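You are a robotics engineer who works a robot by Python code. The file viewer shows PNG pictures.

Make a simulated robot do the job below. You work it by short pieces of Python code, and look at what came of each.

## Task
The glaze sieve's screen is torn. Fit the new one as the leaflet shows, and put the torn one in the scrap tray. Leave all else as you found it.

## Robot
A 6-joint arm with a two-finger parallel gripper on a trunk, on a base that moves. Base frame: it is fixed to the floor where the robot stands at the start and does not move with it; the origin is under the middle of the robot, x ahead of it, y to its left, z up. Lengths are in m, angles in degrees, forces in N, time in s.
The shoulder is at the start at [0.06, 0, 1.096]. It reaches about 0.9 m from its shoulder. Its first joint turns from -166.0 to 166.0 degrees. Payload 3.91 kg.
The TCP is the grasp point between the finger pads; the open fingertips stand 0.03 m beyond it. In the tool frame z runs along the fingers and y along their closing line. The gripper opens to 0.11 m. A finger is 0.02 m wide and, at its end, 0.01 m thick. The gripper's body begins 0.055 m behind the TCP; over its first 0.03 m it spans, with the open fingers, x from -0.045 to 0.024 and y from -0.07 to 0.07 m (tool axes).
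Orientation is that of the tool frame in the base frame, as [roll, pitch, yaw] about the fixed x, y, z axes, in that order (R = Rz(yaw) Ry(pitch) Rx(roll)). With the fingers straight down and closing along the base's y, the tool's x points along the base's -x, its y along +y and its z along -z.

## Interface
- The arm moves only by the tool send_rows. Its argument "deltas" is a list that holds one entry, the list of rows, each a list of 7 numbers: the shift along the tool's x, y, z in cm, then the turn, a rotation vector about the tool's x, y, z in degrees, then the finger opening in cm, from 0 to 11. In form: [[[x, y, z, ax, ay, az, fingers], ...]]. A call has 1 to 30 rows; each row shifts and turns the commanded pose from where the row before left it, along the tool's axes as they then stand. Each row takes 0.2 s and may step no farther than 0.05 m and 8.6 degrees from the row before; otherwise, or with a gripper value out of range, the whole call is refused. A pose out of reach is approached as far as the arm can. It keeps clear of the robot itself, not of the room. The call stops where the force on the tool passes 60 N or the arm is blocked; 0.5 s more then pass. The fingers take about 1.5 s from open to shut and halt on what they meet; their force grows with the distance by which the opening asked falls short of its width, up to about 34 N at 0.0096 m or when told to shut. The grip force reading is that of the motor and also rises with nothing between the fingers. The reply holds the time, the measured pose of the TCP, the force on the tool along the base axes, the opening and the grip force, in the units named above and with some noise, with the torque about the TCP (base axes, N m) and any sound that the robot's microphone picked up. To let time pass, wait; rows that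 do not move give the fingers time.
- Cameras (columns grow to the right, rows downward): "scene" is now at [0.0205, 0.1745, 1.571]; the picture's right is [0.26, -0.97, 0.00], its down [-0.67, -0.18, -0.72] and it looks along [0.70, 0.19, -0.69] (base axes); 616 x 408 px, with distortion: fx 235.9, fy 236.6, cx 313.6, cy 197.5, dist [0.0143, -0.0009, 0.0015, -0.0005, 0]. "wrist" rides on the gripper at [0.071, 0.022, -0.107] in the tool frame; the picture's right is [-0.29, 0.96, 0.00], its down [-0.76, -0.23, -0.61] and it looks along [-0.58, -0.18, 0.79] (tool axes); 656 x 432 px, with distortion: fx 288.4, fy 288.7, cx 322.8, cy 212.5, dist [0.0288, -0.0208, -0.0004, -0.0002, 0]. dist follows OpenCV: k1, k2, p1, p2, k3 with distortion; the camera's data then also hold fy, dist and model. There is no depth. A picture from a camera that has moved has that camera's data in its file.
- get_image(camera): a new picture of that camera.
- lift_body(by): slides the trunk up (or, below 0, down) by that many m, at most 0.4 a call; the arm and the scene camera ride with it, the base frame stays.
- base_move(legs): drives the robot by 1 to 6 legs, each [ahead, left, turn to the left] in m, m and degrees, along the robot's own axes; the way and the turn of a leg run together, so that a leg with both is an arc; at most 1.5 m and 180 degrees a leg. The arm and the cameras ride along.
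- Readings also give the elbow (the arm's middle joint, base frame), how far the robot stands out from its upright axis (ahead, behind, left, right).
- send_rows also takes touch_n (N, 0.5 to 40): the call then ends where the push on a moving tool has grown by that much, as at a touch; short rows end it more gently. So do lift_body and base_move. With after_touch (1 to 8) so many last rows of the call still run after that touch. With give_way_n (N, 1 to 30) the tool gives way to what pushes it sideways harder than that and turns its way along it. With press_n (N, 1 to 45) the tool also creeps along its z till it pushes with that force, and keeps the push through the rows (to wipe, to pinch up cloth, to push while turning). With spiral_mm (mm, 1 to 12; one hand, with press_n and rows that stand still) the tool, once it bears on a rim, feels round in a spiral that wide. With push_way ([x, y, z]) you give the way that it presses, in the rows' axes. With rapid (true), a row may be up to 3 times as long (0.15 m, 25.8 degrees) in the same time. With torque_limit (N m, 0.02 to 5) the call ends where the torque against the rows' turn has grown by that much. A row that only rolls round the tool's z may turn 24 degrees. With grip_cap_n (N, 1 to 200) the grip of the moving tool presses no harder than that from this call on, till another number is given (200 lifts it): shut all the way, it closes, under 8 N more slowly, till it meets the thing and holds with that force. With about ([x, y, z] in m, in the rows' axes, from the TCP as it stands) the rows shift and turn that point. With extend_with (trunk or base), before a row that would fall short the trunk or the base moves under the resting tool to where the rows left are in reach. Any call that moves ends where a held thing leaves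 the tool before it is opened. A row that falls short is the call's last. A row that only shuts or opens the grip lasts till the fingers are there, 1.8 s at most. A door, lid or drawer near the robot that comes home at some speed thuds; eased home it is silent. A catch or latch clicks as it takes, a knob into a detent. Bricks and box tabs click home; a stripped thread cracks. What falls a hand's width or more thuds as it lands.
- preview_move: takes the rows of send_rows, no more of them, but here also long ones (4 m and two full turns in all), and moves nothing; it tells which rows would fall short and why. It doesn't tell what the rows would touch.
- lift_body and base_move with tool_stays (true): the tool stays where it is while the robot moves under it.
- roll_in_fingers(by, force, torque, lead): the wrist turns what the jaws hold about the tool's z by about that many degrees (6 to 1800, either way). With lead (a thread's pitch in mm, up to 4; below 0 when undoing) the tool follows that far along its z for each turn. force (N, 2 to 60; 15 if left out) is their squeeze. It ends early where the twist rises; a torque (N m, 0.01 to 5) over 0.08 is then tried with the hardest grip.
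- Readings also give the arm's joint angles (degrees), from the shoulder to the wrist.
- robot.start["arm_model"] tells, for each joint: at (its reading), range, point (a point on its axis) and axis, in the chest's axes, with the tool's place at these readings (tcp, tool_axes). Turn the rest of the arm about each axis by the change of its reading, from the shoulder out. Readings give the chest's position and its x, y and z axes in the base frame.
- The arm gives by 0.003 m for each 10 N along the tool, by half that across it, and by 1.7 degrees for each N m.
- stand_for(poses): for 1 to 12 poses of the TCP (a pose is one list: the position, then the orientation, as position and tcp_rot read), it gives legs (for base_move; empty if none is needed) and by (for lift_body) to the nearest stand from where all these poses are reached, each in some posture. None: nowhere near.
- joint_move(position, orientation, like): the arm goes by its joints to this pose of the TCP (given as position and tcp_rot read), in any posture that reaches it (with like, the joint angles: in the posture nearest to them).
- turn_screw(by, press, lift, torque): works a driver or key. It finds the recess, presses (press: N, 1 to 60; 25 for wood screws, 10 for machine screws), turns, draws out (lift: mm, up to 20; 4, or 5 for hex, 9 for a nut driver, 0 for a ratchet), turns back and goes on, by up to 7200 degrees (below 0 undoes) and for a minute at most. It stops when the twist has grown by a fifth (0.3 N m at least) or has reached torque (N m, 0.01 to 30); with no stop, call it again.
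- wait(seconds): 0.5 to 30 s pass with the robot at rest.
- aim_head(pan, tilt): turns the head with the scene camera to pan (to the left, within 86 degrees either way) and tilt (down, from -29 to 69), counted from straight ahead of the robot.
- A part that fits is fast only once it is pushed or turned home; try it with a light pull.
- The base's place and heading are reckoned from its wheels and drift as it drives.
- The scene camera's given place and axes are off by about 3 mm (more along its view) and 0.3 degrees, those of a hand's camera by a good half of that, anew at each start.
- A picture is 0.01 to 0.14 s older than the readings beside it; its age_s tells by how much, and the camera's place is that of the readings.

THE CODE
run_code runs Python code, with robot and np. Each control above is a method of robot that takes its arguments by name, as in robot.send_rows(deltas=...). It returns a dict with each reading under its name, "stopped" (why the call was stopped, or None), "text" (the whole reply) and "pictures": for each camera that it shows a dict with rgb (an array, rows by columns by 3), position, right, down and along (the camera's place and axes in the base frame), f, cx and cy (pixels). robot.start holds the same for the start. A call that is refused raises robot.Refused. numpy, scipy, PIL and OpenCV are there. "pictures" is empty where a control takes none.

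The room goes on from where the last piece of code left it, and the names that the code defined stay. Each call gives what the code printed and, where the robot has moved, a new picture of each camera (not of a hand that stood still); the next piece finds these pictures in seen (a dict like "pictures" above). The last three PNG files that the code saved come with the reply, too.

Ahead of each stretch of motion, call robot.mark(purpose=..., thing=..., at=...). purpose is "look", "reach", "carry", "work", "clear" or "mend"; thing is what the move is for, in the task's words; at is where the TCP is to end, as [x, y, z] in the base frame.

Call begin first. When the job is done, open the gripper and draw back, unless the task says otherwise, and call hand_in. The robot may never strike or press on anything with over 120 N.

Request:
begin()

```text
The code runs in /workdir/runs/start0.
time_s: 0.0
position: [0.4285, -0.1723, 1.1497]
tcp_rot: [180.0, 0.0, -180.0]
contact_force: [-0.1, 0.3, -0.6]
moment: [-0.01, 0.0, 0.02]
finger_gap: 0.1101
grip_force: 0.0
joint angles: [25.1, 17.9, 0.0, 83.7, 0.0, 78.3, -25.1]
elbow: [0.1352, -0.0366, 1.4511]
trunk travel left (down, up): [-0.536, 0.054]
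robot x, y, heading: [0.0028, -0.0032, 0.1]
stands out: [0.48, 0.296, 0.296, 0.296]
chest position: [0.0007, -0.0005, 1.0946]
chest axes: [[1.0, 0.0, -0.0004], [0.0, 1.0, -0.0001], [0.0004, 0.0001, 1.0]]
head pan, tilt: [15.1, 43.7]
at 0 s; pictures: scene, wrist
```

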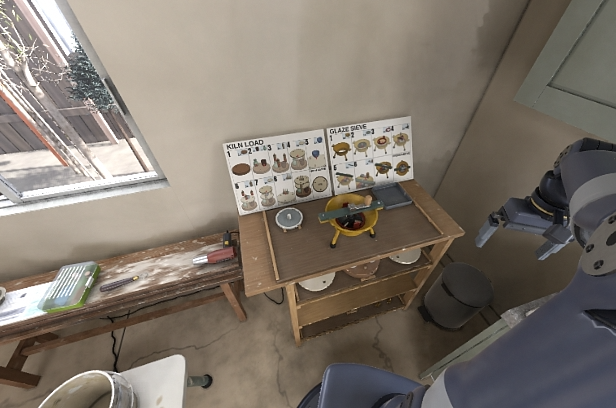

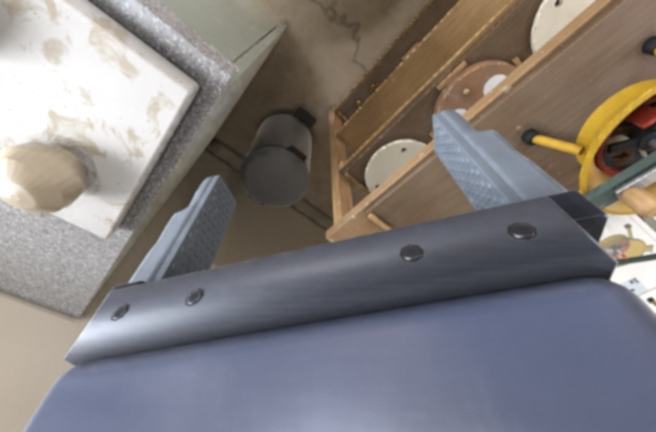

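```python
from PIL import Image
import cv2, os, json
print(robot.start.keys())
print(robot.start['arm_model'])
p=robot.start['pictures']['scene']
print({k:v for k,v in p.items() if k!='rgb'})
def crop(pic,box,name,s=5):
    im=Image.fromarray(pic['rgb']).crop(box)
    im=im.resize((int(im.width*s),int(im.height*s)),Image.LANCZOS); im.save(name)
crop(p,(210,100,480,340),'a.png',5)
crop(p,(320,110,420,200),'b.png',10)
```

```text
dict_keys(['stopped', 'text', 'time_s', 'position', 'tcp_rot', 'contact_force', 'moment', 'finger_gap', 'grip_force', 'joint angles', 'elbow', 'trunk travel left (down, up)', 'robot x, y, heading', 'stands out', 'chest position', 'chest axes', 'head pan, tilt', 'pictures', 'arm_model'])
{'at': [25.1, 17.94, 0.0, 83.73, 0.0, 78.34, -25.1], 'range': [[-164.0, 164.0], [-84.0, 118.0], [0.0, 0.0], [2.0, 152.0], [-164.0, 164.0], [-115.0, 115.0], [-172.0, 172.0]], 'point': [[0.0596, -0.0001, -0.1654], [0.0595, -0.0001, 0.0002], [0.0899, -0.0144, 0.1041], [0.135, -0.0356, 0.3558], [0.2249, -0.0777, 0.3047], [0.4275, -0.1726, 0.2585], [0.4276, -0.1726, 0.1885]], 'axis': [[0.0004, 0.0001, -1.0], [0.4243, 0.9055, 0.0003], [0.0, 0.0, 0.0], [0.4243, 0.9055, 0.0003], [0.8869, -0.4155, -0.2019], [0.4242, 0.9055, 0.0002], [0.0003, 0.0001, -1.0]], 'slides': [False, False, False, False, False, False, False], 'tcp': [0.4276, -0.1726, 0.0535], 'tool_axes': [[-1.0, 0.0, -0.0003], [0.0, 1.0, 0.0001], [0.0003, 0.0001, -1.0]]}
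{'position': array([0.0205, 0.1745, 1.571 ]), 'right': array([ 0.2609, -0.9654,  0.    ]), 'down': array([-0.6668, -0.1802, -0.7231]), 'along': array([ 0.6981,  0.1886, -0.6908]), 'f': 235.9, 'cx': 313.6, 'cy': 197.5, 'fy': 236.6, 'dist': array([ 0.0143, -0.0009,  0.0015, -0.0005,  0.    ]), 'model': 'radial', 'age_s': 0.022}
at 0 s; pictures: a.png, b.png
```

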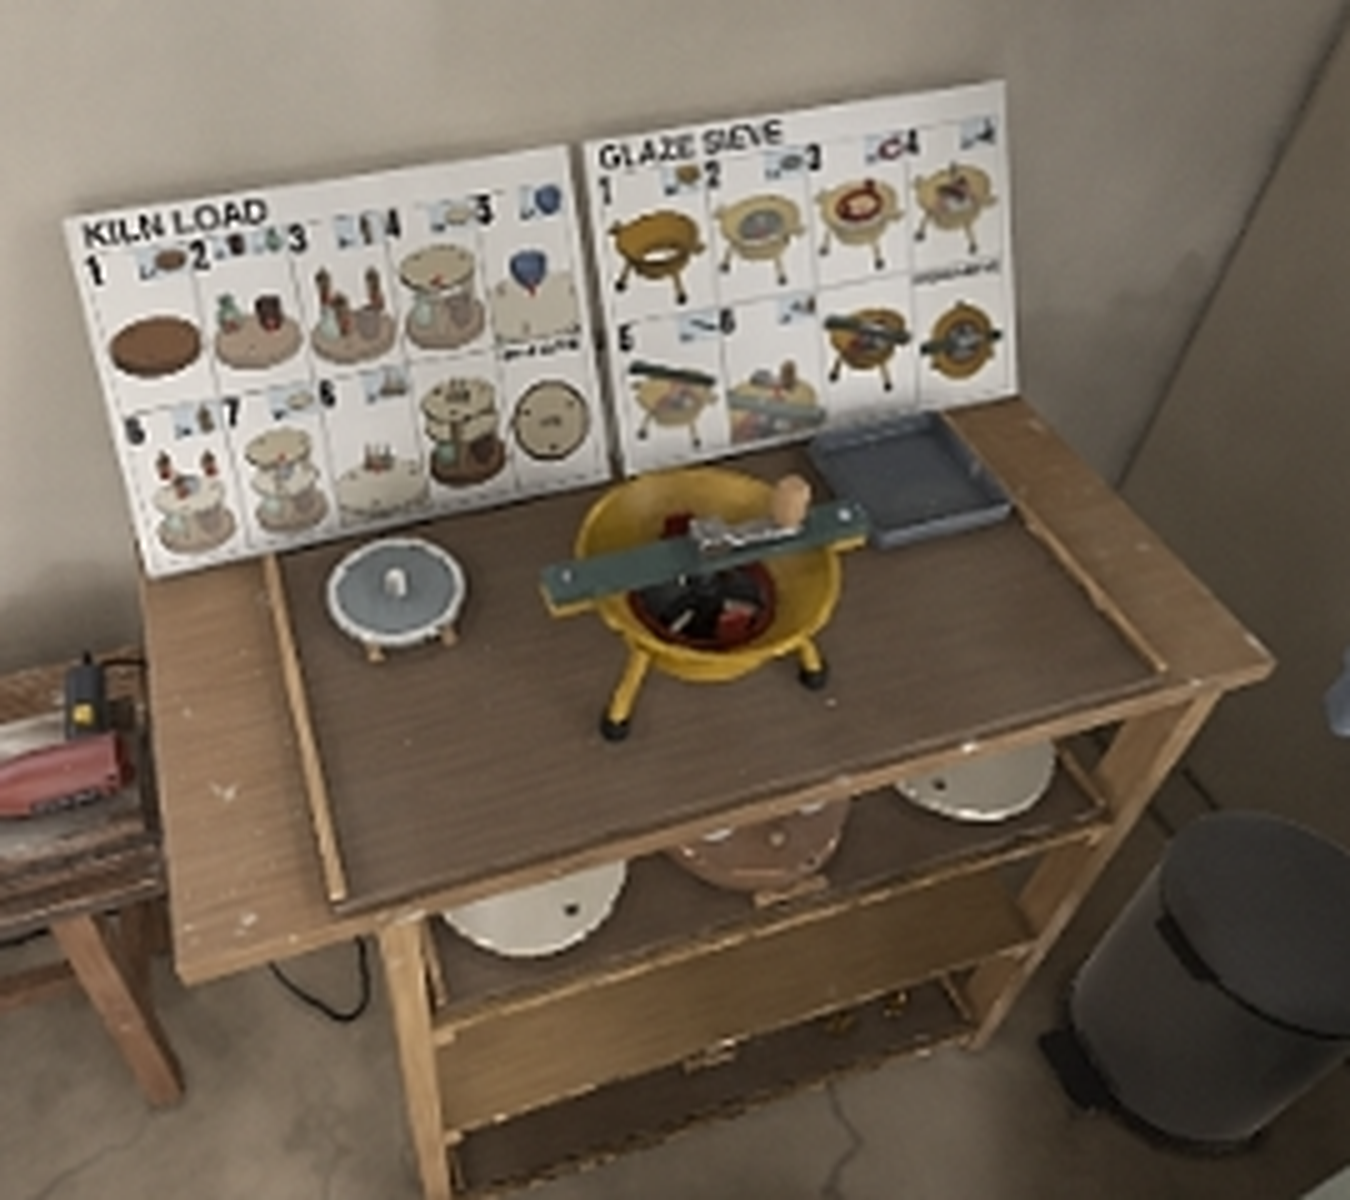

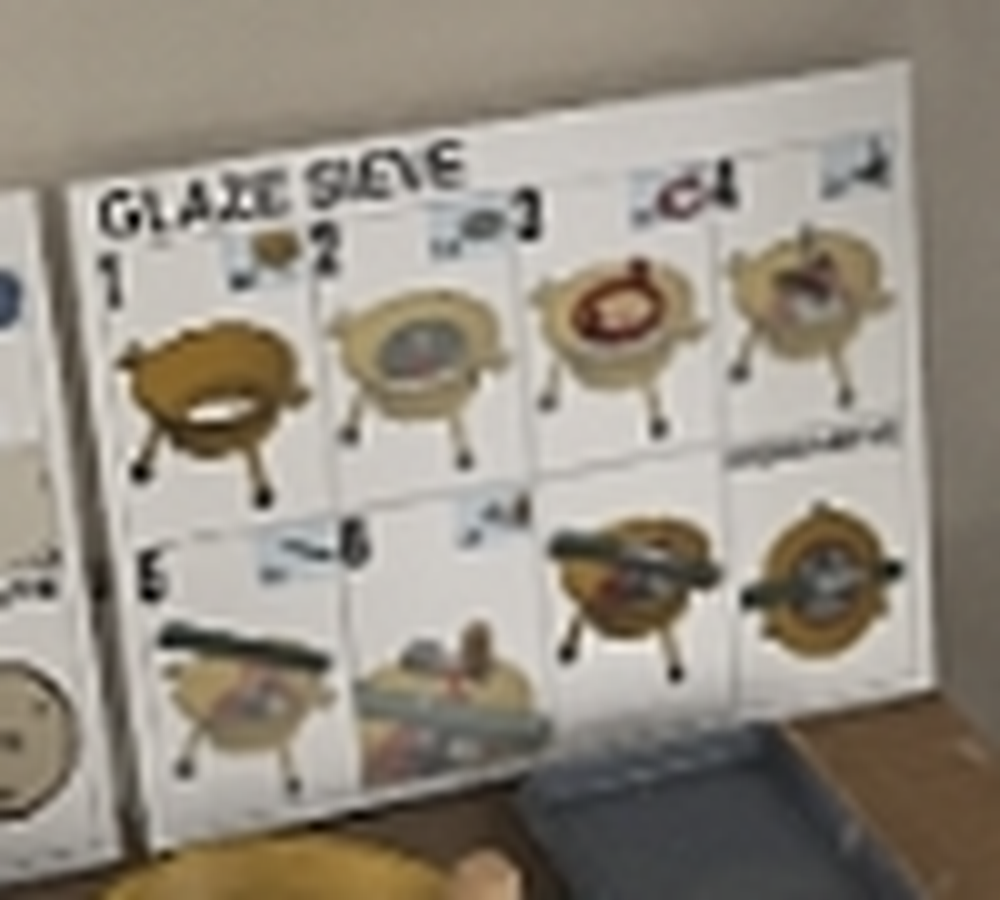

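```python
from scipy.spatial.transform import Rotation as Rot
np.set_printoptions(precision=4,suppress=True)
def K(p): return np.array([[p['f'],0,p['cx']],[0,p.get('fy',p['f']),p['cy']],[0,0,1.]])
def ray(p,uv):
    n=cv2.undistortPoints(np.array([[uv]],float),K(p),np.array(p['dist'],float))[0,0]
    d=n[0]*np.array(p['right'])+n[1]*np.array(p['down'])+np.array(p['along'])
    return np.array(p['position']),d/np.linalg.norm(d)
def onz(p,uv,z):
    o,d=ray(p,uv); return o+d*(z-o[2])/d[2]
def proj(p,X):
    X=np.atleast_2d(np.array(X,float))
    R=np.array([p['right'],p['down'],p['along']])
    c=(X-np.array(p['position']))@R.T
    uv,_=cv2.projectPoints(c,np.zeros(3),np.zeros(3),K(p),np.array(p['dist'],float))
    return uv[:,0]
def tri(*obs):
    A=np.zeros((3,3));b=np.zeros(3);rs=[]
    for p,uv in obs:
        o,d=ray(p,uv);M=np.eye(3)-np.outer(d,d);A+=M;b+=M@o;rs.append((o,M))
    X=np.linalg.solve(A,b)
    return X,[round(float(np.linalg.norm(M@(X-o))),4) for o,M in rs]
S0=robot.start['pictures']['scene'];W0=robot.start['pictures']['wrist']
print(tri((S0,(372.5,235.5)),(W0,(528,137))))
print(tri((S0,(333,245)),(W0,(652,46))))
print(tri((S0,(465,232)),(W0,(327,238))))
crop(W0,(400,0,656,320),'a.png',4)
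crop(S0,(310,180,420,260),'b.png',12)
```

```text
(array([0.6225, 0.0997, 0.8288]), [0.0014, 0.0014])
(array([0.5322, 0.238 , 0.8369]), [0.0025, 0.0025])
(array([ 0.7579, -0.2627,  0.8039]), [0.0028, 0.0028])
at 0 s; pictures: a.png, b.png
```

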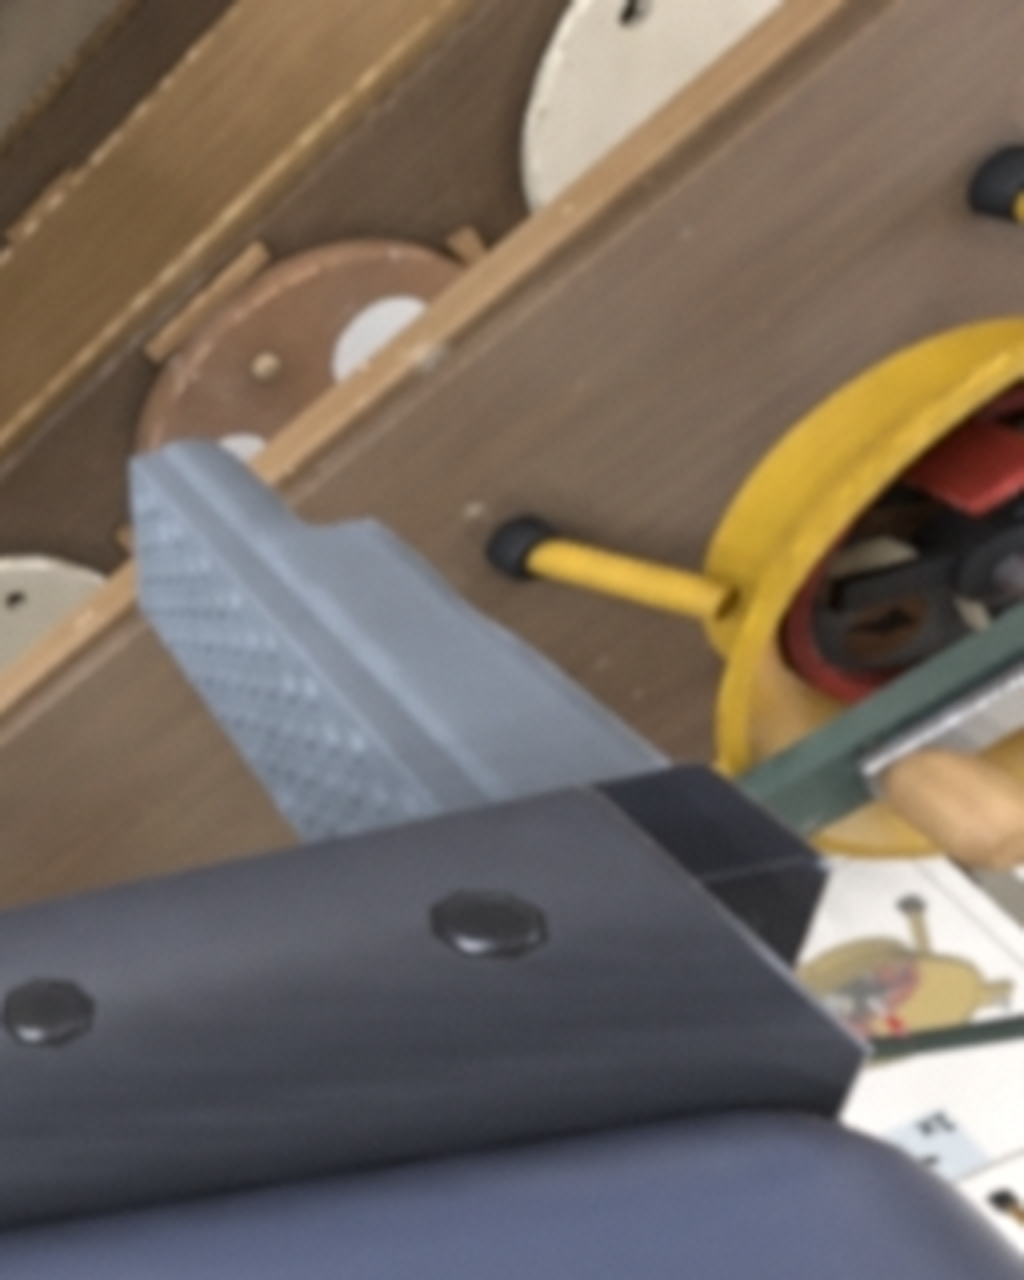

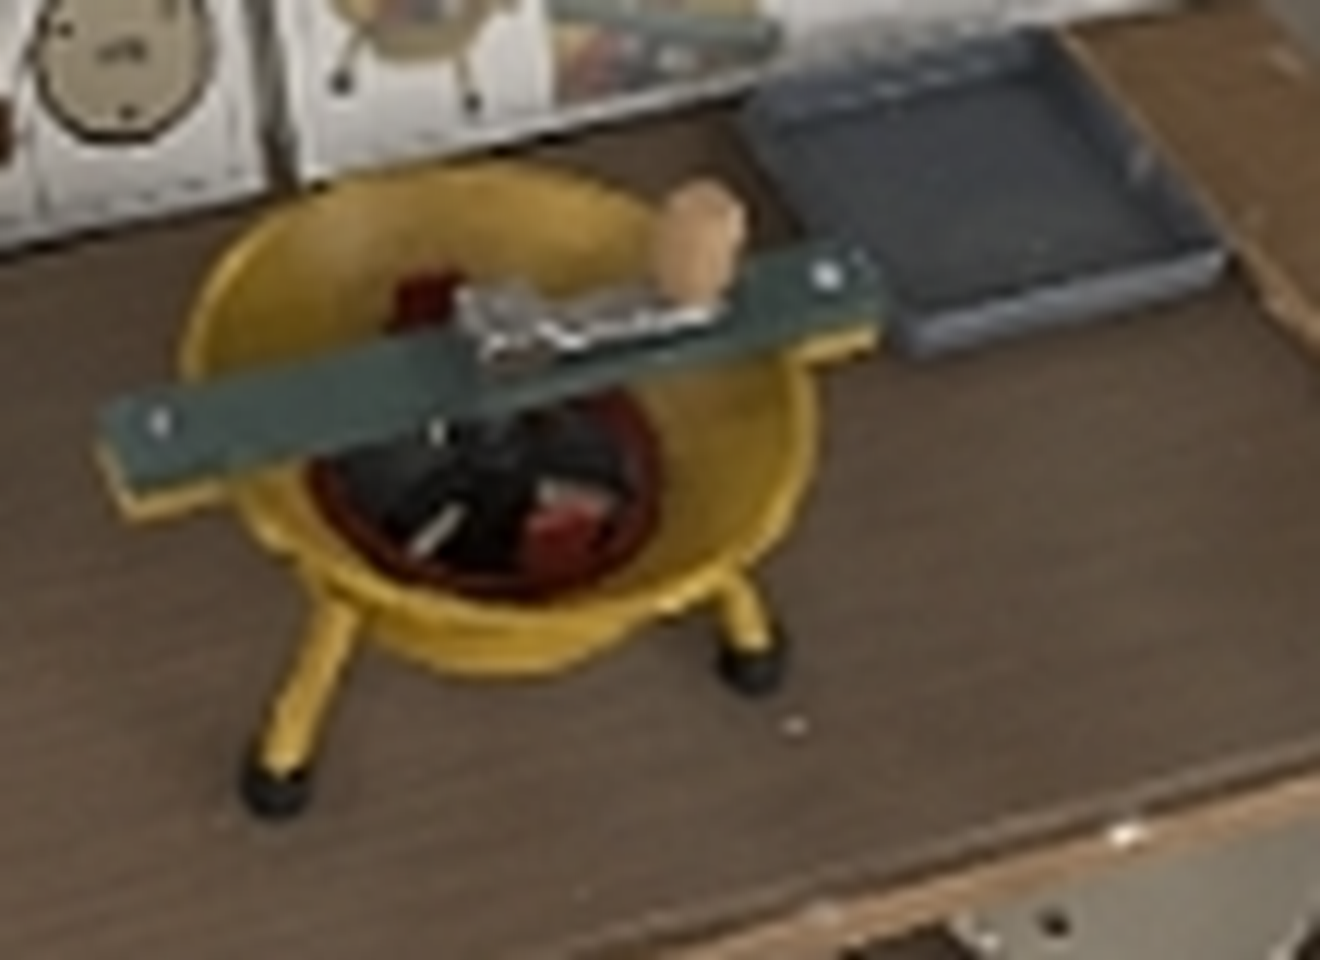

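```python
def c2(u,v,box=(210,100),s=5): return (box[0]+u/s-0.5,box[1]+v/s-0.5)
for n,uv,z in [('tbl FL',(182,975),.815),('tbl FR',(1275,660),.815),('tbl BR',(1022,398),.815),('tbl BL',(143,565),.815),
 ('mat FL',(338,905),.818),('mat FR',(1165,678),.818),('newscreen',(397,590),.84),('tray FL',(880,535),.835),('tray FR',(1012,505),.835),('tray BR',(940,413),.835),('tray BL',(812,440),.835),
 ('pinL',(567,577),.95),('pinR',(845,514),.95),('leaf BL',(622,478),.82),('leaf BR',(1018,393),.82)]:
    print(n,onz(S0,c2(*uv),z))
print('knob',tri((S0,(310+700/12-.5,180+230/12-.5)),(W0,(400+975/4,810/4))))
print('red tab',tri((S0,(310+570/12-.5,180+510/12-.5)),(W0,(400+985/4,490/4))))
print('speck',tri((S0,(310+795/12-.5,180+725/12-.5)),(W0,(400+473/4-.5,511/4-.5))))
for uv in [(323,365),(200,380),(190,375),(425,380),(500,315),(470,310)]: print(uv,onz(S0,uv,0),onz(S0,uv,0.75))
```

```text
tbl FL [0.2904 0.4742 0.815 ]
tbl FR [ 0.7532 -0.2554  0.815 ]
tbl BR [ 1.0461 -0.0723  0.815 ]
tbl BL [0.6084 0.6729 0.815 ]
mat FL [0.3596 0.3935 0.818 ]
mat FR [ 0.708  -0.1671  0.818 ]
newscreen [0.6179 0.4413 0.84  ]
tray FL [0.7915 0.0595 0.835 ]
tray FR [ 0.8602 -0.0518  0.835 ]
tray BR [0.9745 0.0114 0.835 ]
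tray BL [0.9021 0.1274 0.835 ]
pinL [0.5709 0.2891 0.95  ]
pinR [0.6864 0.1037 0.95  ]
leaf BL [0.8197 0.2925 0.82  ]
leaf BR [ 1.0466 -0.0671  0.82  ]
knob (array([0.651 , 0.1459, 0.9867]), [0.0032, 0.0032])
red tab (array([0.5797, 0.1678, 0.9341]), [0.0031, 0.0031])
speck (array([0.6044, 0.0853, 0.8266]), [0.0031, 0.0031])
(323, 365) [0.3367 0.2059 0.    ] [0.1857 0.1909 0.75  ]
(200, 380) [0.1062 0.8205 0.    ] [0.0653 0.5121 0.75  ]
(190, 375) [0.1112 0.885  0.    ] [0.0679 0.5458 0.75  ]
(425, 380) [ 0.4165 -0.3307  0.    ] [ 0.2274 -0.0895  0.75  ]
(500, 315) [ 0.886  -0.8084  0.    ] [ 0.4728 -0.3392  0.75  ]
(470, 310) [ 0.8682 -0.6339  0.    ] [ 0.4635 -0.2479  0.75  ]
at 0 s; pictures: none, as the robot has not moved
```

```python
print(W0['position'])
for uv in [(285,25),(236,68),(78,316),(150,0),(238,0),(198,85)]: print(uv,onz(W0,uv,0),onz(W0,uv,0.9))
crop(S0,(380,250,616,408),'a.png',5)
crop(S0,(0,300,330,408),'b.png',4)
h=32.3
def pose(x,y,z,yaw=0): return [x,y,z,180,0,180+h+yaw]
print(robot.stand_for(poses=[pose(.63,.195,.9),pose(.63,.195,1.12),pose(.618,.441,.85),pose(.88,.035,.85),pose(.88,.035,.98),pose(.42,.42,.85),pose(.72,-.1,.85)]))
```

```text
[ 0.3566 -0.1511  1.2557]
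(285, 25) [ 0.4137 -0.3122  0.    ] [ 0.3728 -0.1967  0.9   ]
(236, 68) [ 0.49   -0.5493  0.    ] [ 0.3944 -0.2639  0.9   ]
(78, 316) [ 1.6719 -2.458   0.    ] [ 0.7292 -0.8046  0.9   ]
(150, 0) [ 0.2088 -0.7355  0.    ] [ 0.3147 -0.3167  0.9   ]
(238, 0) [ 0.2983 -0.4421  0.    ] [ 0.3401 -0.2335  0.9   ]
(198, 85) [ 0.5023 -0.7266  0.    ] [ 0.3979 -0.3141  0.9   ]
{'stopped': None, 'text': 'legs: [[0.225, 0.0, 0.0]]\nby: 0.0', 'legs': [[0.225, 0.0, 0.0]], 'by': 0.0, 'pictures': {}}
at 0 s; pictures: scene, wrist, a.png, b.png
```

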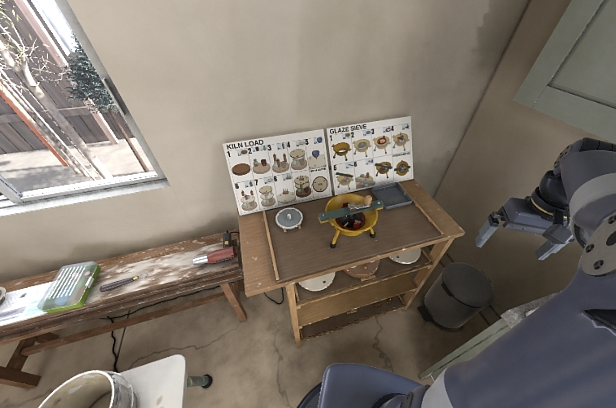

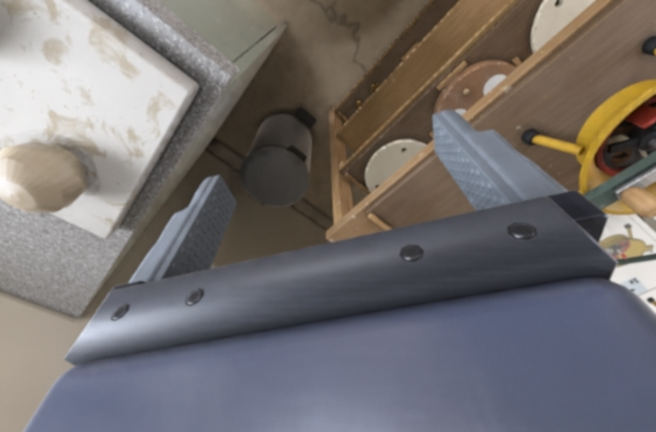

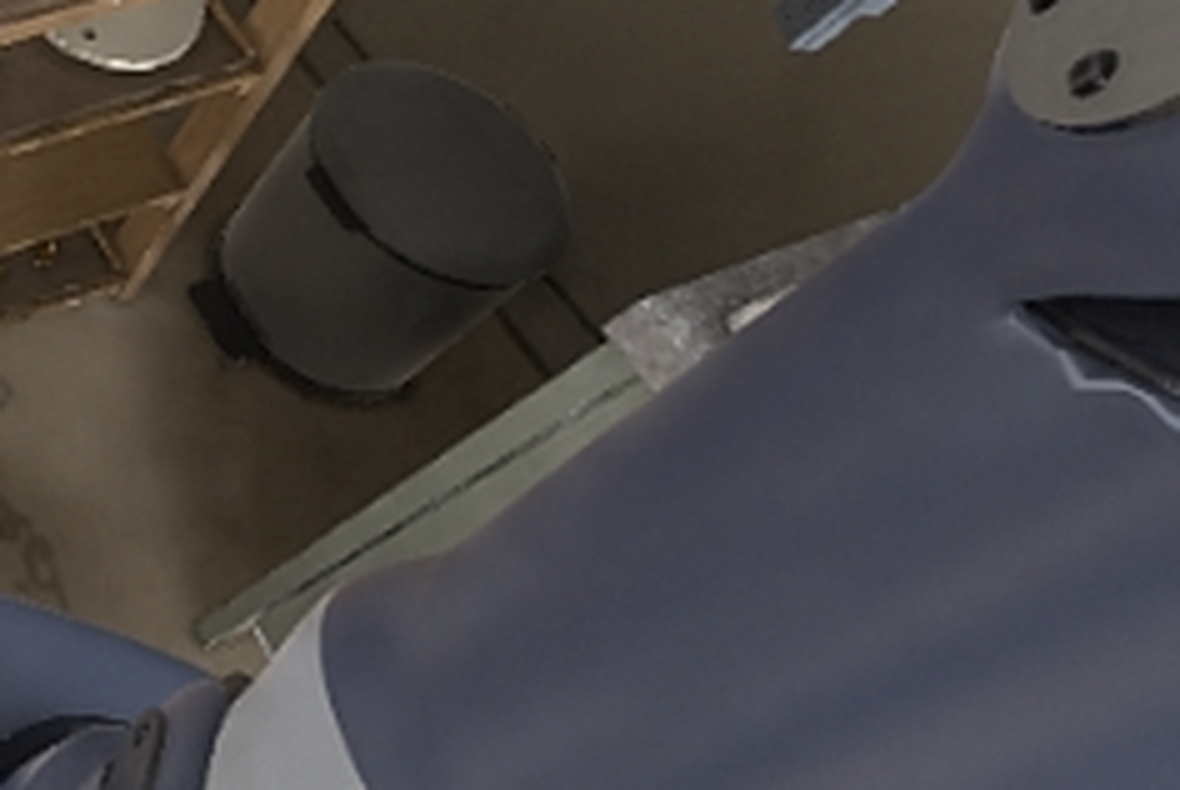

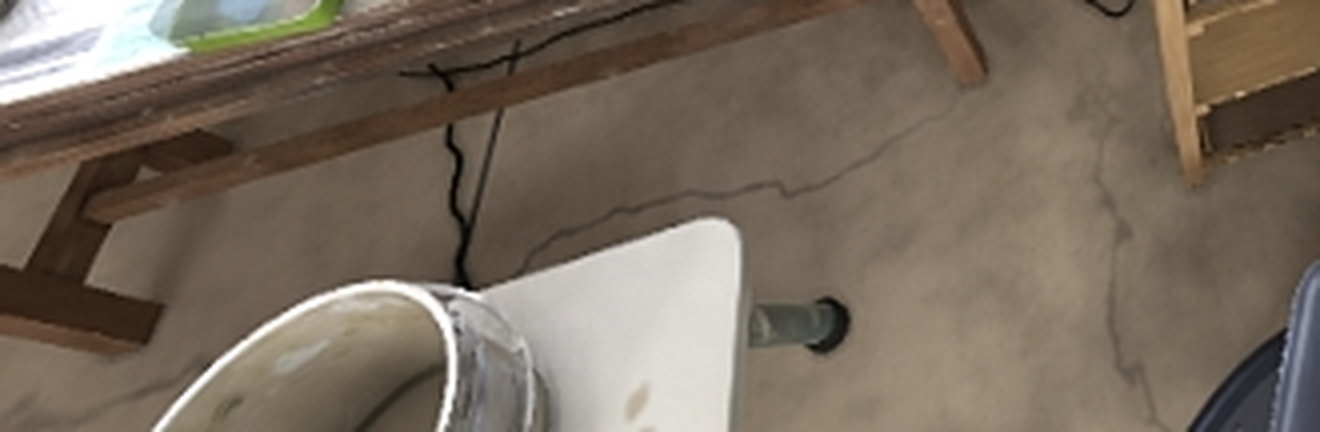

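```python
robot.mark(purpose="reach",thing="glaze sieve",at=[0.62,0.11,1.15])
r=robot.base_move(legs=[[0.1725,-0.0236,32.3]])
print(r['text'])
r=robot.aim_head(pan=-14,tilt=47)
print(r['text'])
```

```text
time_s: 2.0
position: [0.6213, 0.1064, 1.149]
tcp_rot: [179.9, -0.2, -148.0]
contact_force: [-0.4, 0.4, 0.4]
moment: [0.04, 0.03, -0.01]
finger_gap: 0.1101
grip_force: 0.0
joint angles: [25.1, 17.9, 0.0, 83.8, -0.1, 78.3, -25.1]
elbow: [0.2981, 0.0679, 1.4554]
trunk travel left (down, up): [-0.536, 0.054]
robot x, y, heading: [0.1659, 0.0248, 32.1]
stands out: [0.48, 0.296, 0.296, 0.296]
chest position: [0.1669, 0.0248, 1.0954]
chest axes: [[0.8476, 0.5307, -0.0002], [-0.5307, 0.8476, -0.0001], [0.0002, 0.0002, 1.0]]
head pan, tilt: [15.1, 43.7]
time_s: 3.4
position: [0.6215, 0.1063, 1.1489]
tcp_rot: [179.9, -0.2, -148.0]
contact_force: [-0.2, 0.8, -0.3]
moment: [-0.01, 0.0, -0.01]
finger_gap: 0.1101
grip_force: 0.2
joint angles: [25.1, 17.9, 0.0, 83.8, 0.0, 78.3, -25.1]
elbow: [0.2969, 0.0648, 1.4521]
trunk travel left (down, up): [-0.536, 0.054]
robot x, y, heading: [0.1658, 0.0248, 32.1]
stands out: [0.48, 0.296, 0.296, 0.296]
chest position: [0.1669, 0.0249, 1.0954]
chest axes: [[0.848, 0.5301, -0.0004], [-0.5301, 0.848, -0.0001], [0.0003, 0.0003, 1.0]]
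head pan, tilt: [-13.9, 47.1]
at 3 s; pictures: scene, wrist
```

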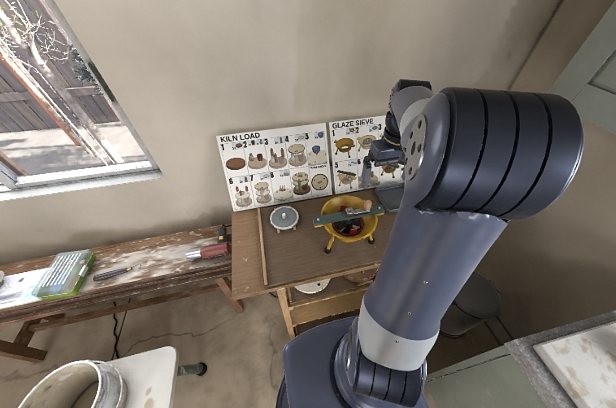

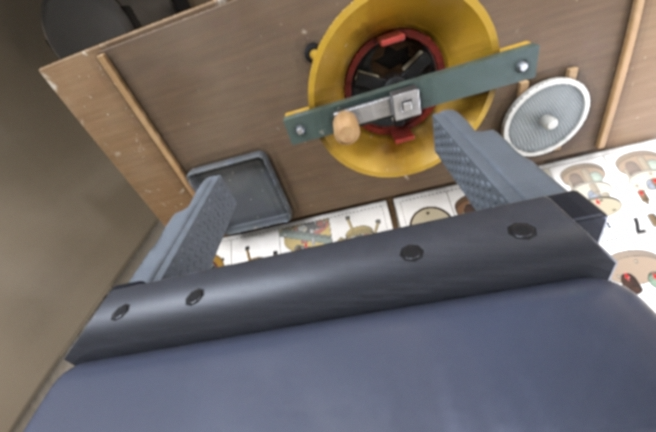

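```python
def grab(cam,n=6):
    ps=[]
    for i in range(n):
        r=robot.get_image(camera=cam); ps.append(r['pictures'][cam])
    p=dict(ps[-1]); p['rgb']=np.clip(np.mean([q['rgb'].astype(float) for q in ps],0)+.5,0,255).astype(np.uint8)
    for k in ['position','right','down','along']: p[k]=np.mean([q[k] for q in ps],0)
    return p
S1=grab('scene');W1=grab('wrist')
crop(W1,(270,0,600,200),'a.png',5)
crop(S1,(255,110,415,270),'b.png',8)
print(S1['position'],W1['position'])
```

```text
[0.1112 0.1477 1.5662] [0.5495 0.0861 1.2555]
at 3 s; pictures: a.png, b.png
```

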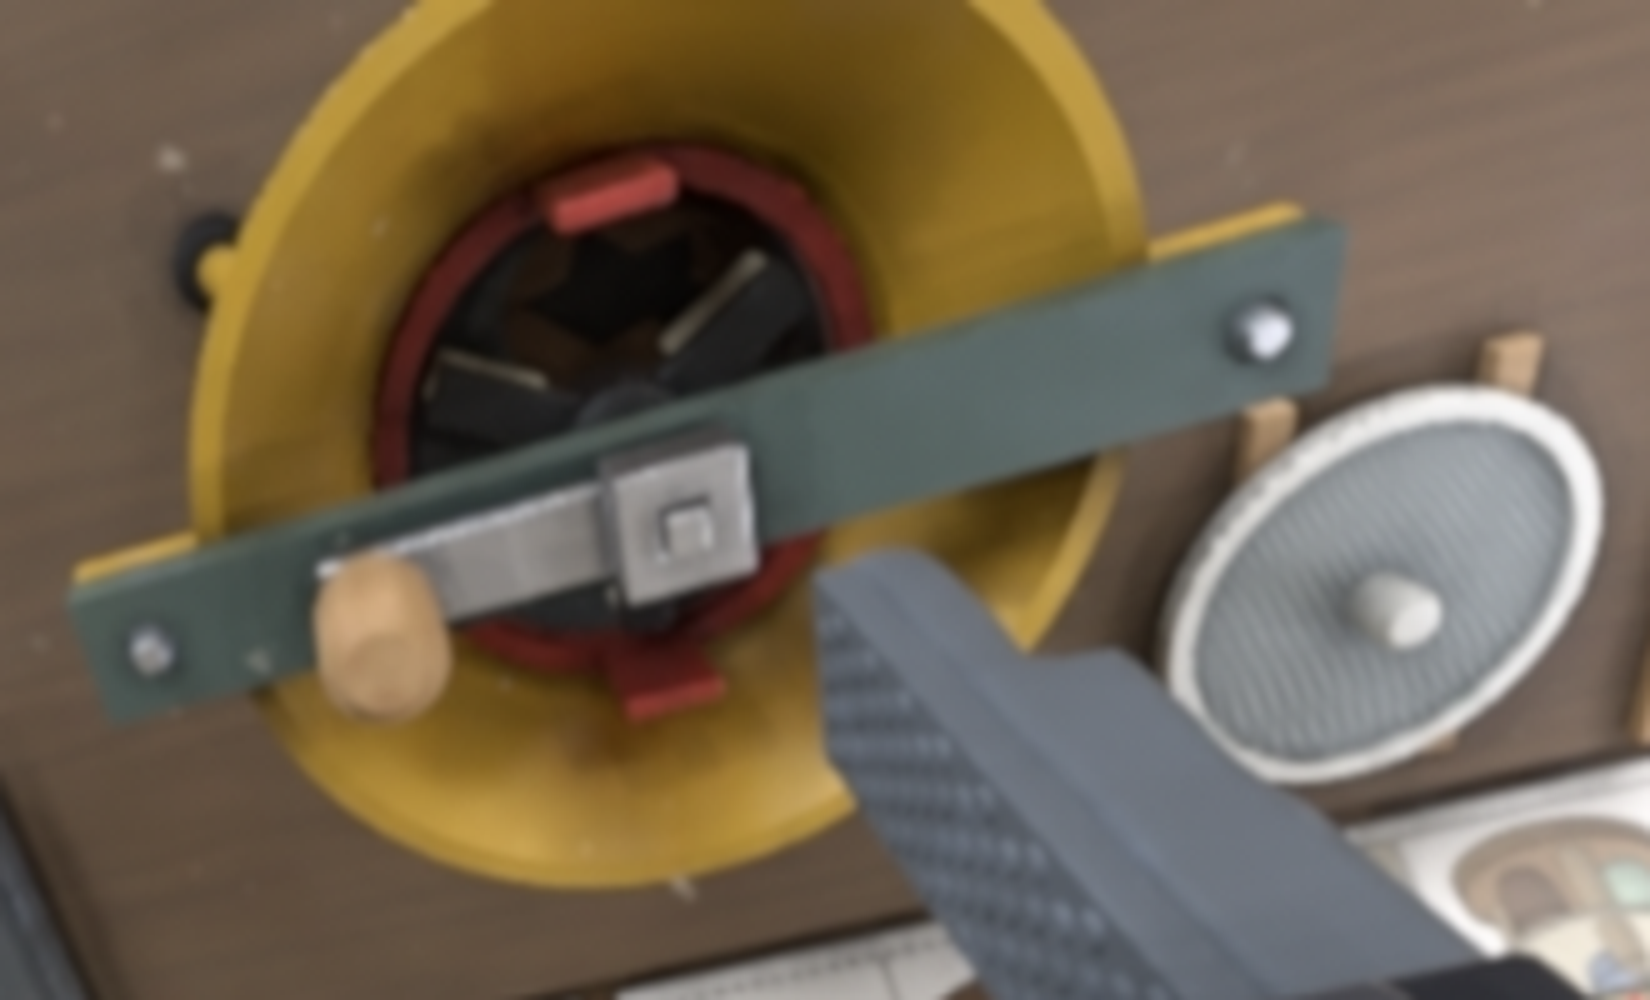

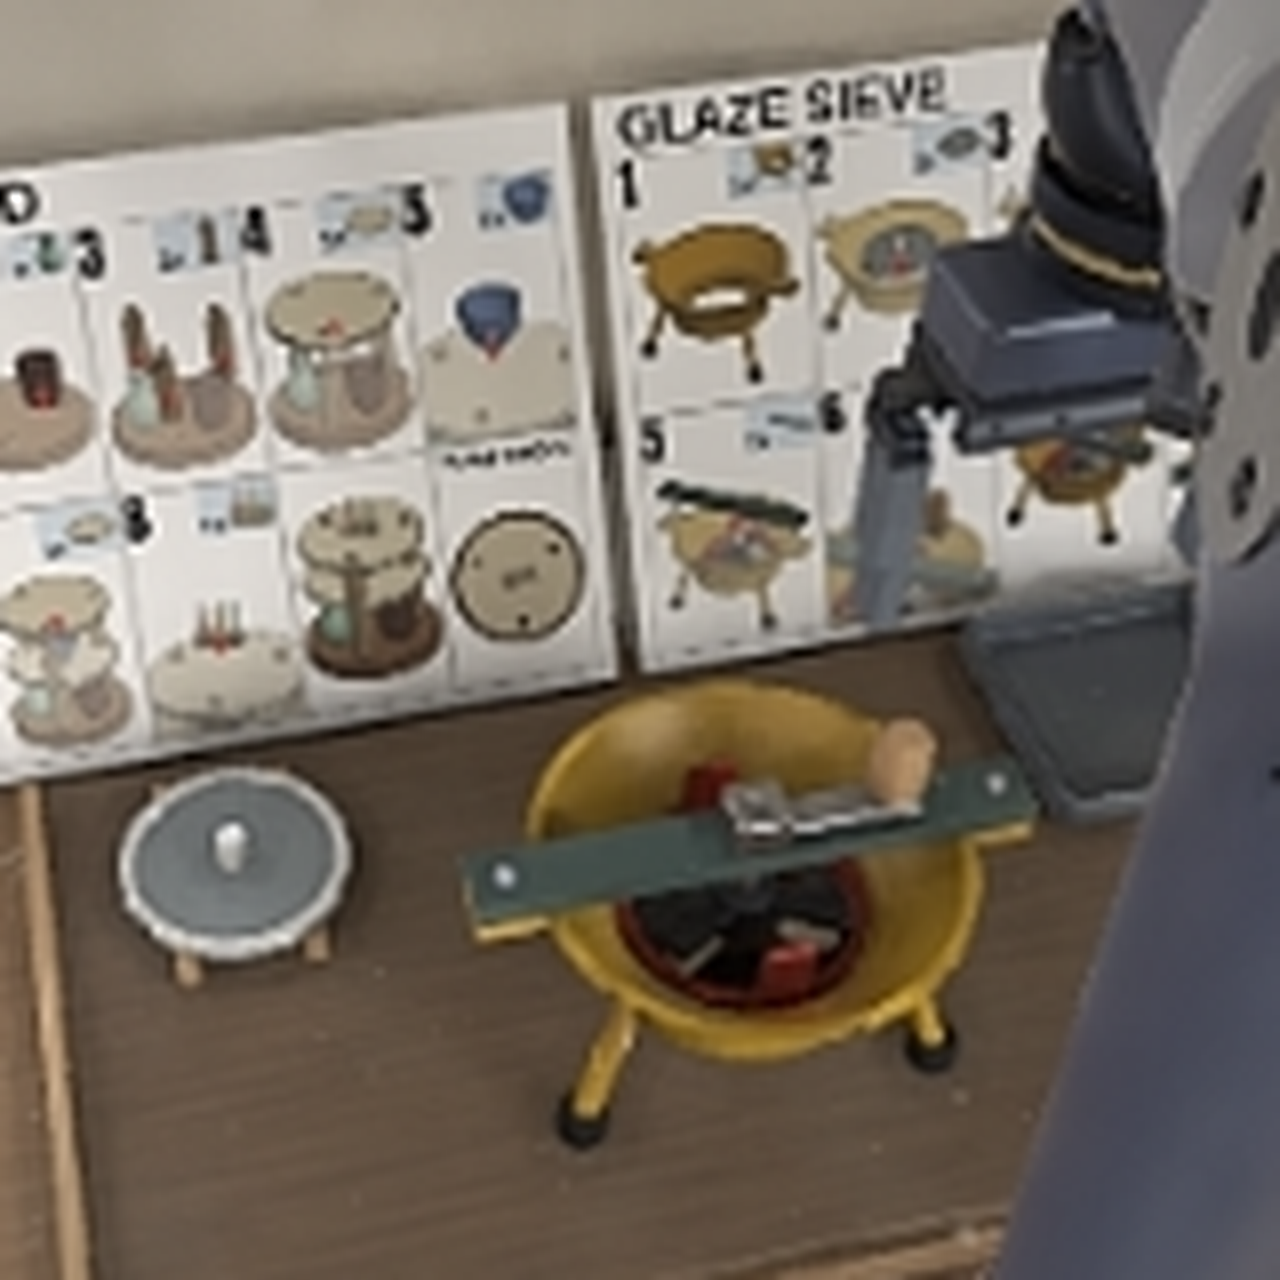

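```python
def cc(u,v,box,s): return (box[0]+(u+.5)/s-0.5,box[1]+(v+.5)/s-0.5)
w=lambda u,v:(W1,cc(u,v,(270,0),5)); s=lambda u,v:(S1,cc(u,v,(255,110),8))
pts={'pinL':(w(1268,333),s(505,873)),'pinR':(w(150,655),s(996,780)),'shaft':(w(690,530),s(757,803)),
'knobtop':(w(385,670),s(905,742)),'scrpin':(w(1412,620),s(230,835)),'tabN':(w(617,197),s(790,947)),'tabF':(w(675,697),s(712,768)),
'barLN':(w(1345,225),s(476,920)),'barLF':(w(1330,385),s(462,858)),'barRN':(w(70,600),s(1036,815)),'barRF':(w(112,722),s(1012,755)),'speck':(w(171,158),s(960,1096)),'foot':(w(212,262),s(932,1048))}
P={}
for k,o in pts.items():
    X,e=tri(*o);P[k]=X;print(k,X,e)
d=P['pinL']-P['pinR'];print(np.linalg.norm(d),np.degrees(np.arctan2(d[1],d[0])),(P['pinL']+P['pinR'])/2)
print(tri((S1,cc(592,97,(255,110),8)),(S0,c2(585,143))),onz(S1,cc(643,670,(255,110),8),.825))
```

```text
pinL [0.5559 0.2777 0.9657] [0.0026, 0.0026]
pinR [0.6661 0.0959 0.9675] [0.0037, 0.0037]
shaft [0.6124 0.188  0.9781] [0.0032, 0.0032]
knobtop [0.6453 0.1369 0.9987] [0.0028, 0.0028]
scrpin [0.6095 0.4295 0.866 ] [0.004, 0.004]
tabN [0.5677 0.1605 0.9502] [0.0042, 0.0042]
tabF [0.6555 0.2134 0.9429] [0.0033, 0.0033]
barLN [0.5369 0.2841 0.9572] [0.0018, 0.0018]
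barLF [0.5606 0.2974 0.9617] [0.0026, 0.0026]
barRN [0.6631 0.077  0.9561] [0.0032, 0.0032]
barRF [0.6828 0.0913 0.9668] [0.0037, 0.0037]
speck [0.5933 0.0772 0.8441] [0.0036, 0.0036]
foot [0.6119 0.0924 0.8468] [0.004, 0.004]
0.21254401955427113 121.20944754523691 [0.611  0.1868 0.9666]
(array([1.0496, 0.3862, 1.0263]), [0.003, 0.003]) [0.8188 0.281  0.825 ]
at 3 s; pictures: none, as the robot has not moved
```

```python
H=np.radians(31.5)
ev=np.array([np.cos(H),np.sin(H),0]); eu=np.array([-np.sin(H),np.cos(H),0]); ez=np.array([0,0,1.])
def T(v,u,z): return v*ev+u*eu+z*ez
def tb(X): X=np.array(X); return np.array([X@ev,X@eu,X[2]])
def Rof(r): return Rot.from_euler('xyz',r['tcp_rot'],degrees=True).as_matrix()
def Rdown(yaw=0,pitch=0,roll=0):
    # yaw: about z from table heading; pitch>0 leans fingers towards tool -x (away)
    R0=np.array([[-1,0,0],[0,1,0],[0,0,-1.]])
    return Rot.from_euler('z',np.degrees(H)+yaw,degrees=True).as_matrix()@Rot.from_euler('y',-pitch,degrees=True).as_matrix()@Rot.from_euler('x',roll,degrees=True).as_matrix()@R0
last=r
Rt=Rof(last)
camR=np.array([W1['right'],W1['down'],W1['along']])@Rt   # rows: cam axes in tool frame
camp=Rt.T@(W1['position']-np.array(last['position']))
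print(camR,camp)
def vcam(p,R):
    q=dict(W1); q['position']=np.array(p)+R@camp
    q['right'],q['down'],q['along']=camR@R.T
    return q
for k in ['pinL','pinR','shaft','scrpin']: print(k,tb(P[k]))
print(tb([0.8188,0.281,0.825]),tb([1.0466,-0.0671,0.82]),tb([1.0496,0.3862,1.0263]),tb(last['position']))
LB=[T(.845,-.19,.825),T(.845,-.605,.825),T(.93,-.605,1.04),T(.93,-.19,1.04)]
print(proj(S1,LB), cc(592,97,(255,110),8))
ims=[]
for (v,u,z,yaw,pit,roll) in [(.72,-.36,1.09,0,48,0),(.72,-.36,1.09,-8,52,0),(.70,-.34,1.08,-12,55,0),(.76,-.36,1.06,-8,50,0)]:
    q=vcam(T(v,u,z),Rdown(yaw,pit,roll)); im=W1['rgb'].copy()
    g=lambda a,b:(LB[0]*(1-a)+LB[1]*a)*(1-b)+(LB[3]*(1-a)+LB[2]*a)*b
    for a in np.linspace(0,1,5): cv2.polylines(im,[proj(q,[g(a,0),g(a,.87)]).astype(np.int32)],False,(255,0,0),2)
    for b in [0,.44,.87]: cv2.polylines(im,[proj(q,[g(0,b),g(1,b)]).astype(np.int32)],False,(255,0,0),2)
    ims.append(im)
Image.fromarray(np.vstack([np.hstack(ims[:2]),np.hstack(ims[2:])])).save('a.png')
```

```text
[[-0.2899  0.957   0.0018]
 [-0.7597 -0.2289 -0.6087]
 [-0.5821 -0.1779  0.7935]] [ 0.0721  0.0212 -0.1063]
pinL [ 0.6191 -0.0537  0.9657]
pinR [ 0.618  -0.2662  0.9675]
shaft [ 0.6204 -0.1597  0.9781]
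scrpin [0.7441 0.0477 0.866 ]
[ 0.845  -0.1882  0.825 ] [ 0.8573 -0.6041  0.82  ] [ 1.0967 -0.2191  1.0263] [ 0.5855 -0.2341  1.1489]
[[335.341  193.2149]
 [421.2536 178.3073]
 [427.6234 126.9365]
 [332.7168 140.0069]] (328.5625, 121.6875)
at 3 s; pictures: a.png
```

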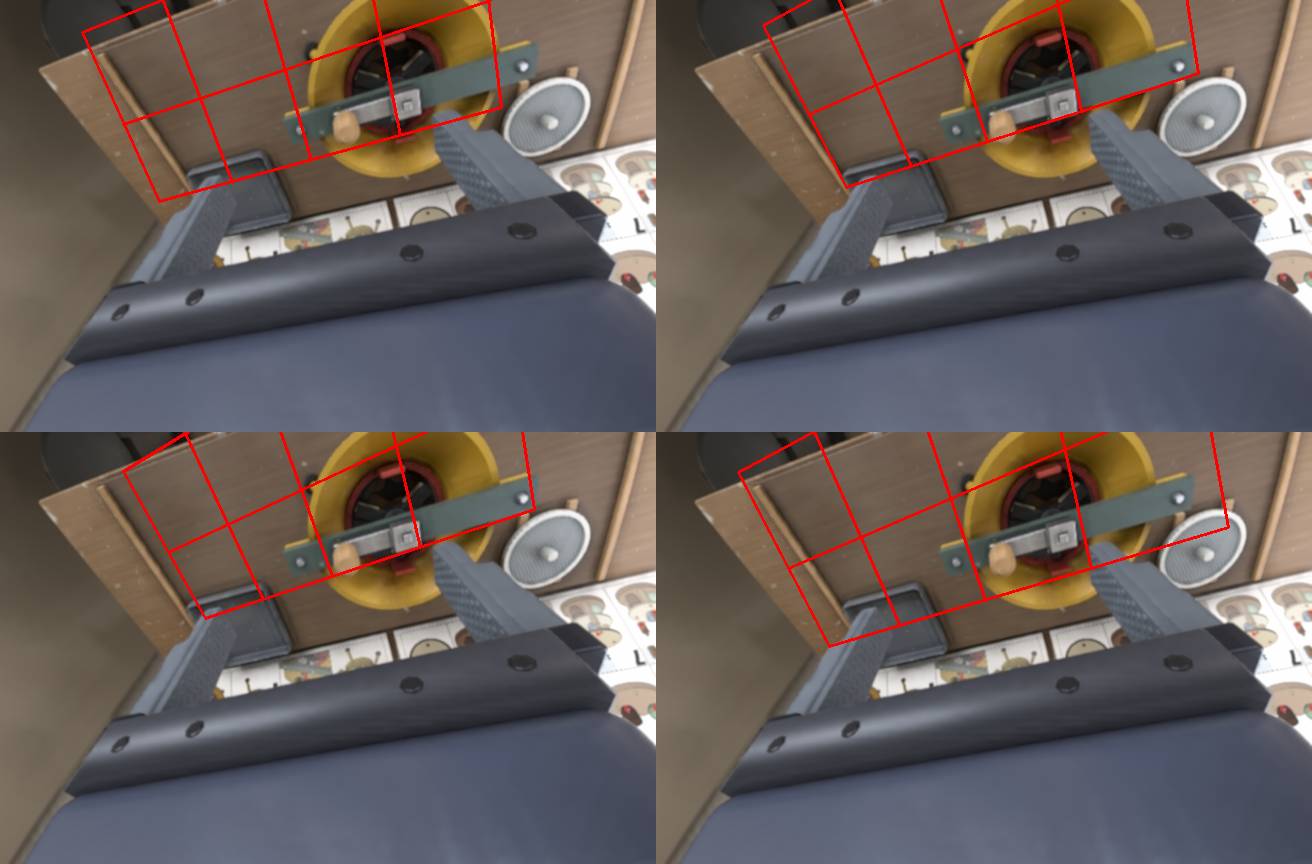

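```python
from scipy.spatial.transform import Slerp
class St: pass
st=St(); st.p=np.array(last['position']); st.R=Rof(last); st.g=11.0; st.last=last
def sync(r=None):
    r=r or st.last; st.p=np.array(r['position']); st.R=Rof(r)
def rows_from(poses,p=None,R=None):
    p=st.p.copy() if p is None else p; R=st.R.copy() if R is None else R; rows=[]
    for (q,Q,g) in poses:
        d=R.T@(q-p)*100; a=Rot.from_matrix(R.T@Q).as_rotvec(degrees=True)
        rows.append([float(x) for x in (*d,*a,g)]); p,R=q,Q
    return rows
def path(wps,step=0.035,ang=7.0,blend=0.03,ease=True):
    # wps: list of (pos,R or None,grip or None); returns sampled poses with rounded corners
    ps=[st.p];Rs=[st.R];gs=[st.g]
    for q,Q,g in wps:
        ps.append(np.array(q,float));Rs.append(Rs[-1] if Q is None else Q);gs.append(gs[-1] if g is None else g)
    L=[max(np.linalg.norm(ps[i+1]-ps[i])/step,np.degrees(Rot.from_matrix(Rs[i].T@Rs[i+1]).magnitude())/ang,1e-3) for i in range(len(wps))]
    s=np.r_[0,np.cumsum(L)]; sl=Slerp(s,Rot.from_matrix(np.array(Rs))); ps=np.array(ps)
    def pos(t):
        for i in range(1,len(s)-1):
            la=np.linalg.norm(ps[i]-ps[i-1]);lb=np.linalg.norm(ps[i+1]-ps[i])
            if la<1e-5 or lb<1e-5 or blend<=0: continue
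            fa=min(.45,blend/la);fb=min(.45,blend/lb);t0=s[i]-fa*L[i-1];t1=s[i]+fb*L[i]
            if t0<t<t1:
                k=.5*(t-t0)/(s[i]-t0) if t<s[i] else .5+.5*(t-s[i])/(t1-s[i])
                A=ps[i]+(ps[i-1]-ps[i])*fa;B=ps[i]+(ps[i+1]-ps[i])*fb
                return (1-k)**2*A+2*k*(1-k)*ps[i]+k*k*B
        return np.array([np.interp(t,s,ps[:,j]) for j in range(3)])
    n=int(np.ceil(s[-1]-1e-6))
    if ease and s[-1]>1.2:
        n+=1; wgt=np.ones(n); wgt[0]=.5; wgt[-1]=.5
    else: n=max(n,1); wgt=np.ones(n)
    ts=np.minimum(np.cumsum(wgt)/wgt.sum()*s[-1],s[-1])
    return [(pos(t),sl(t).as_matrix(),float(np.interp(t,s,gs))) for t in ts]
def brief(r):
    print('t',r['time_s'],'vuz',tb(r['position']),'rot',r['tcp_rot'],'F',tb(r['contact_force']).round(1),'M',r['moment'],'gap',r['finger_gap'],'grip',r['grip_force'],'stop',r['stopped'])
    known=('time_s','position','tcp_rot','contact_force','moment','finger_gap','grip_force','elbow','trunk','robot x','stands','chest','head')
    for l in r['text'].split('\n'):
        if not l.startswith(known): print('   ',l)
def run(poses,**kw):
    r=None
    for i in range(0,len(poses),30):
        ch=poses[i:i+30]
        r=robot.send_rows(deltas=[rows_from(ch)],**kw); st.last=r
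        st.p,st.R,st.g=ch[-1]
        if r['stopped']: sync(r); break
    brief(r); return r
def go(wps,step=0.035,ang=7.0,blend=0.03,ease=True,**kw): return run(path(wps,step,ang,blend,ease),**kw)
def prev(wps,**kw):
    print(robot.preview_move(deltas=[rows_from(path(wps,**kw))])['text'])
tgt=T(.70,-.37,1.15)
prev([(tgt,Rdown(-3,47),None)])
robot.mark(purpose="look",thing="leaflet",at=list(map(float,tgt)))
r=go([(tgt,Rdown(-3,47),None)])
W2=grab('wrist');S2=grab('scene')
def unwarp(p,c0,c1,c3,wd=1600,ht=1120):
    a,b=np.meshgrid(np.linspace(0,1,wd),np.linspace(0,1,ht))
    X=c0+a[...,None]*(c1-c0)+b[...,None]*(c3-c0)
    uv=proj(p,X.reshape(-1,3)).reshape(ht,wd,2).astype(np.float32)
    return cv2.remap(p['rgb'],uv[...,0],uv[...,1],cv2.INTER_LANCZOS4)
Image.fromarray(unwarp(W2,T(.95,-.17,1.12),T(.95,-.63,1.12),T(.84,-.17,.81))).save('a.png')
```

```text
every row is in reach
t 6.1 vuz [ 0.6984 -0.3681  1.1529] rot [-179.6, 46.9, -151.4] F [-0.5  0.5  0. ] M [-0.01, 0.01, -0.02] gap 0.1101 grip 0.2 stop None
    joint angles: [42.0, 27.1, 0.0, 82.6, 45.3, 39.6, -66.5]
    joints allow a turn about the tool's z of: [240.0, -100.0]
at 6 s; pictures: scene, wrist, a.png
```

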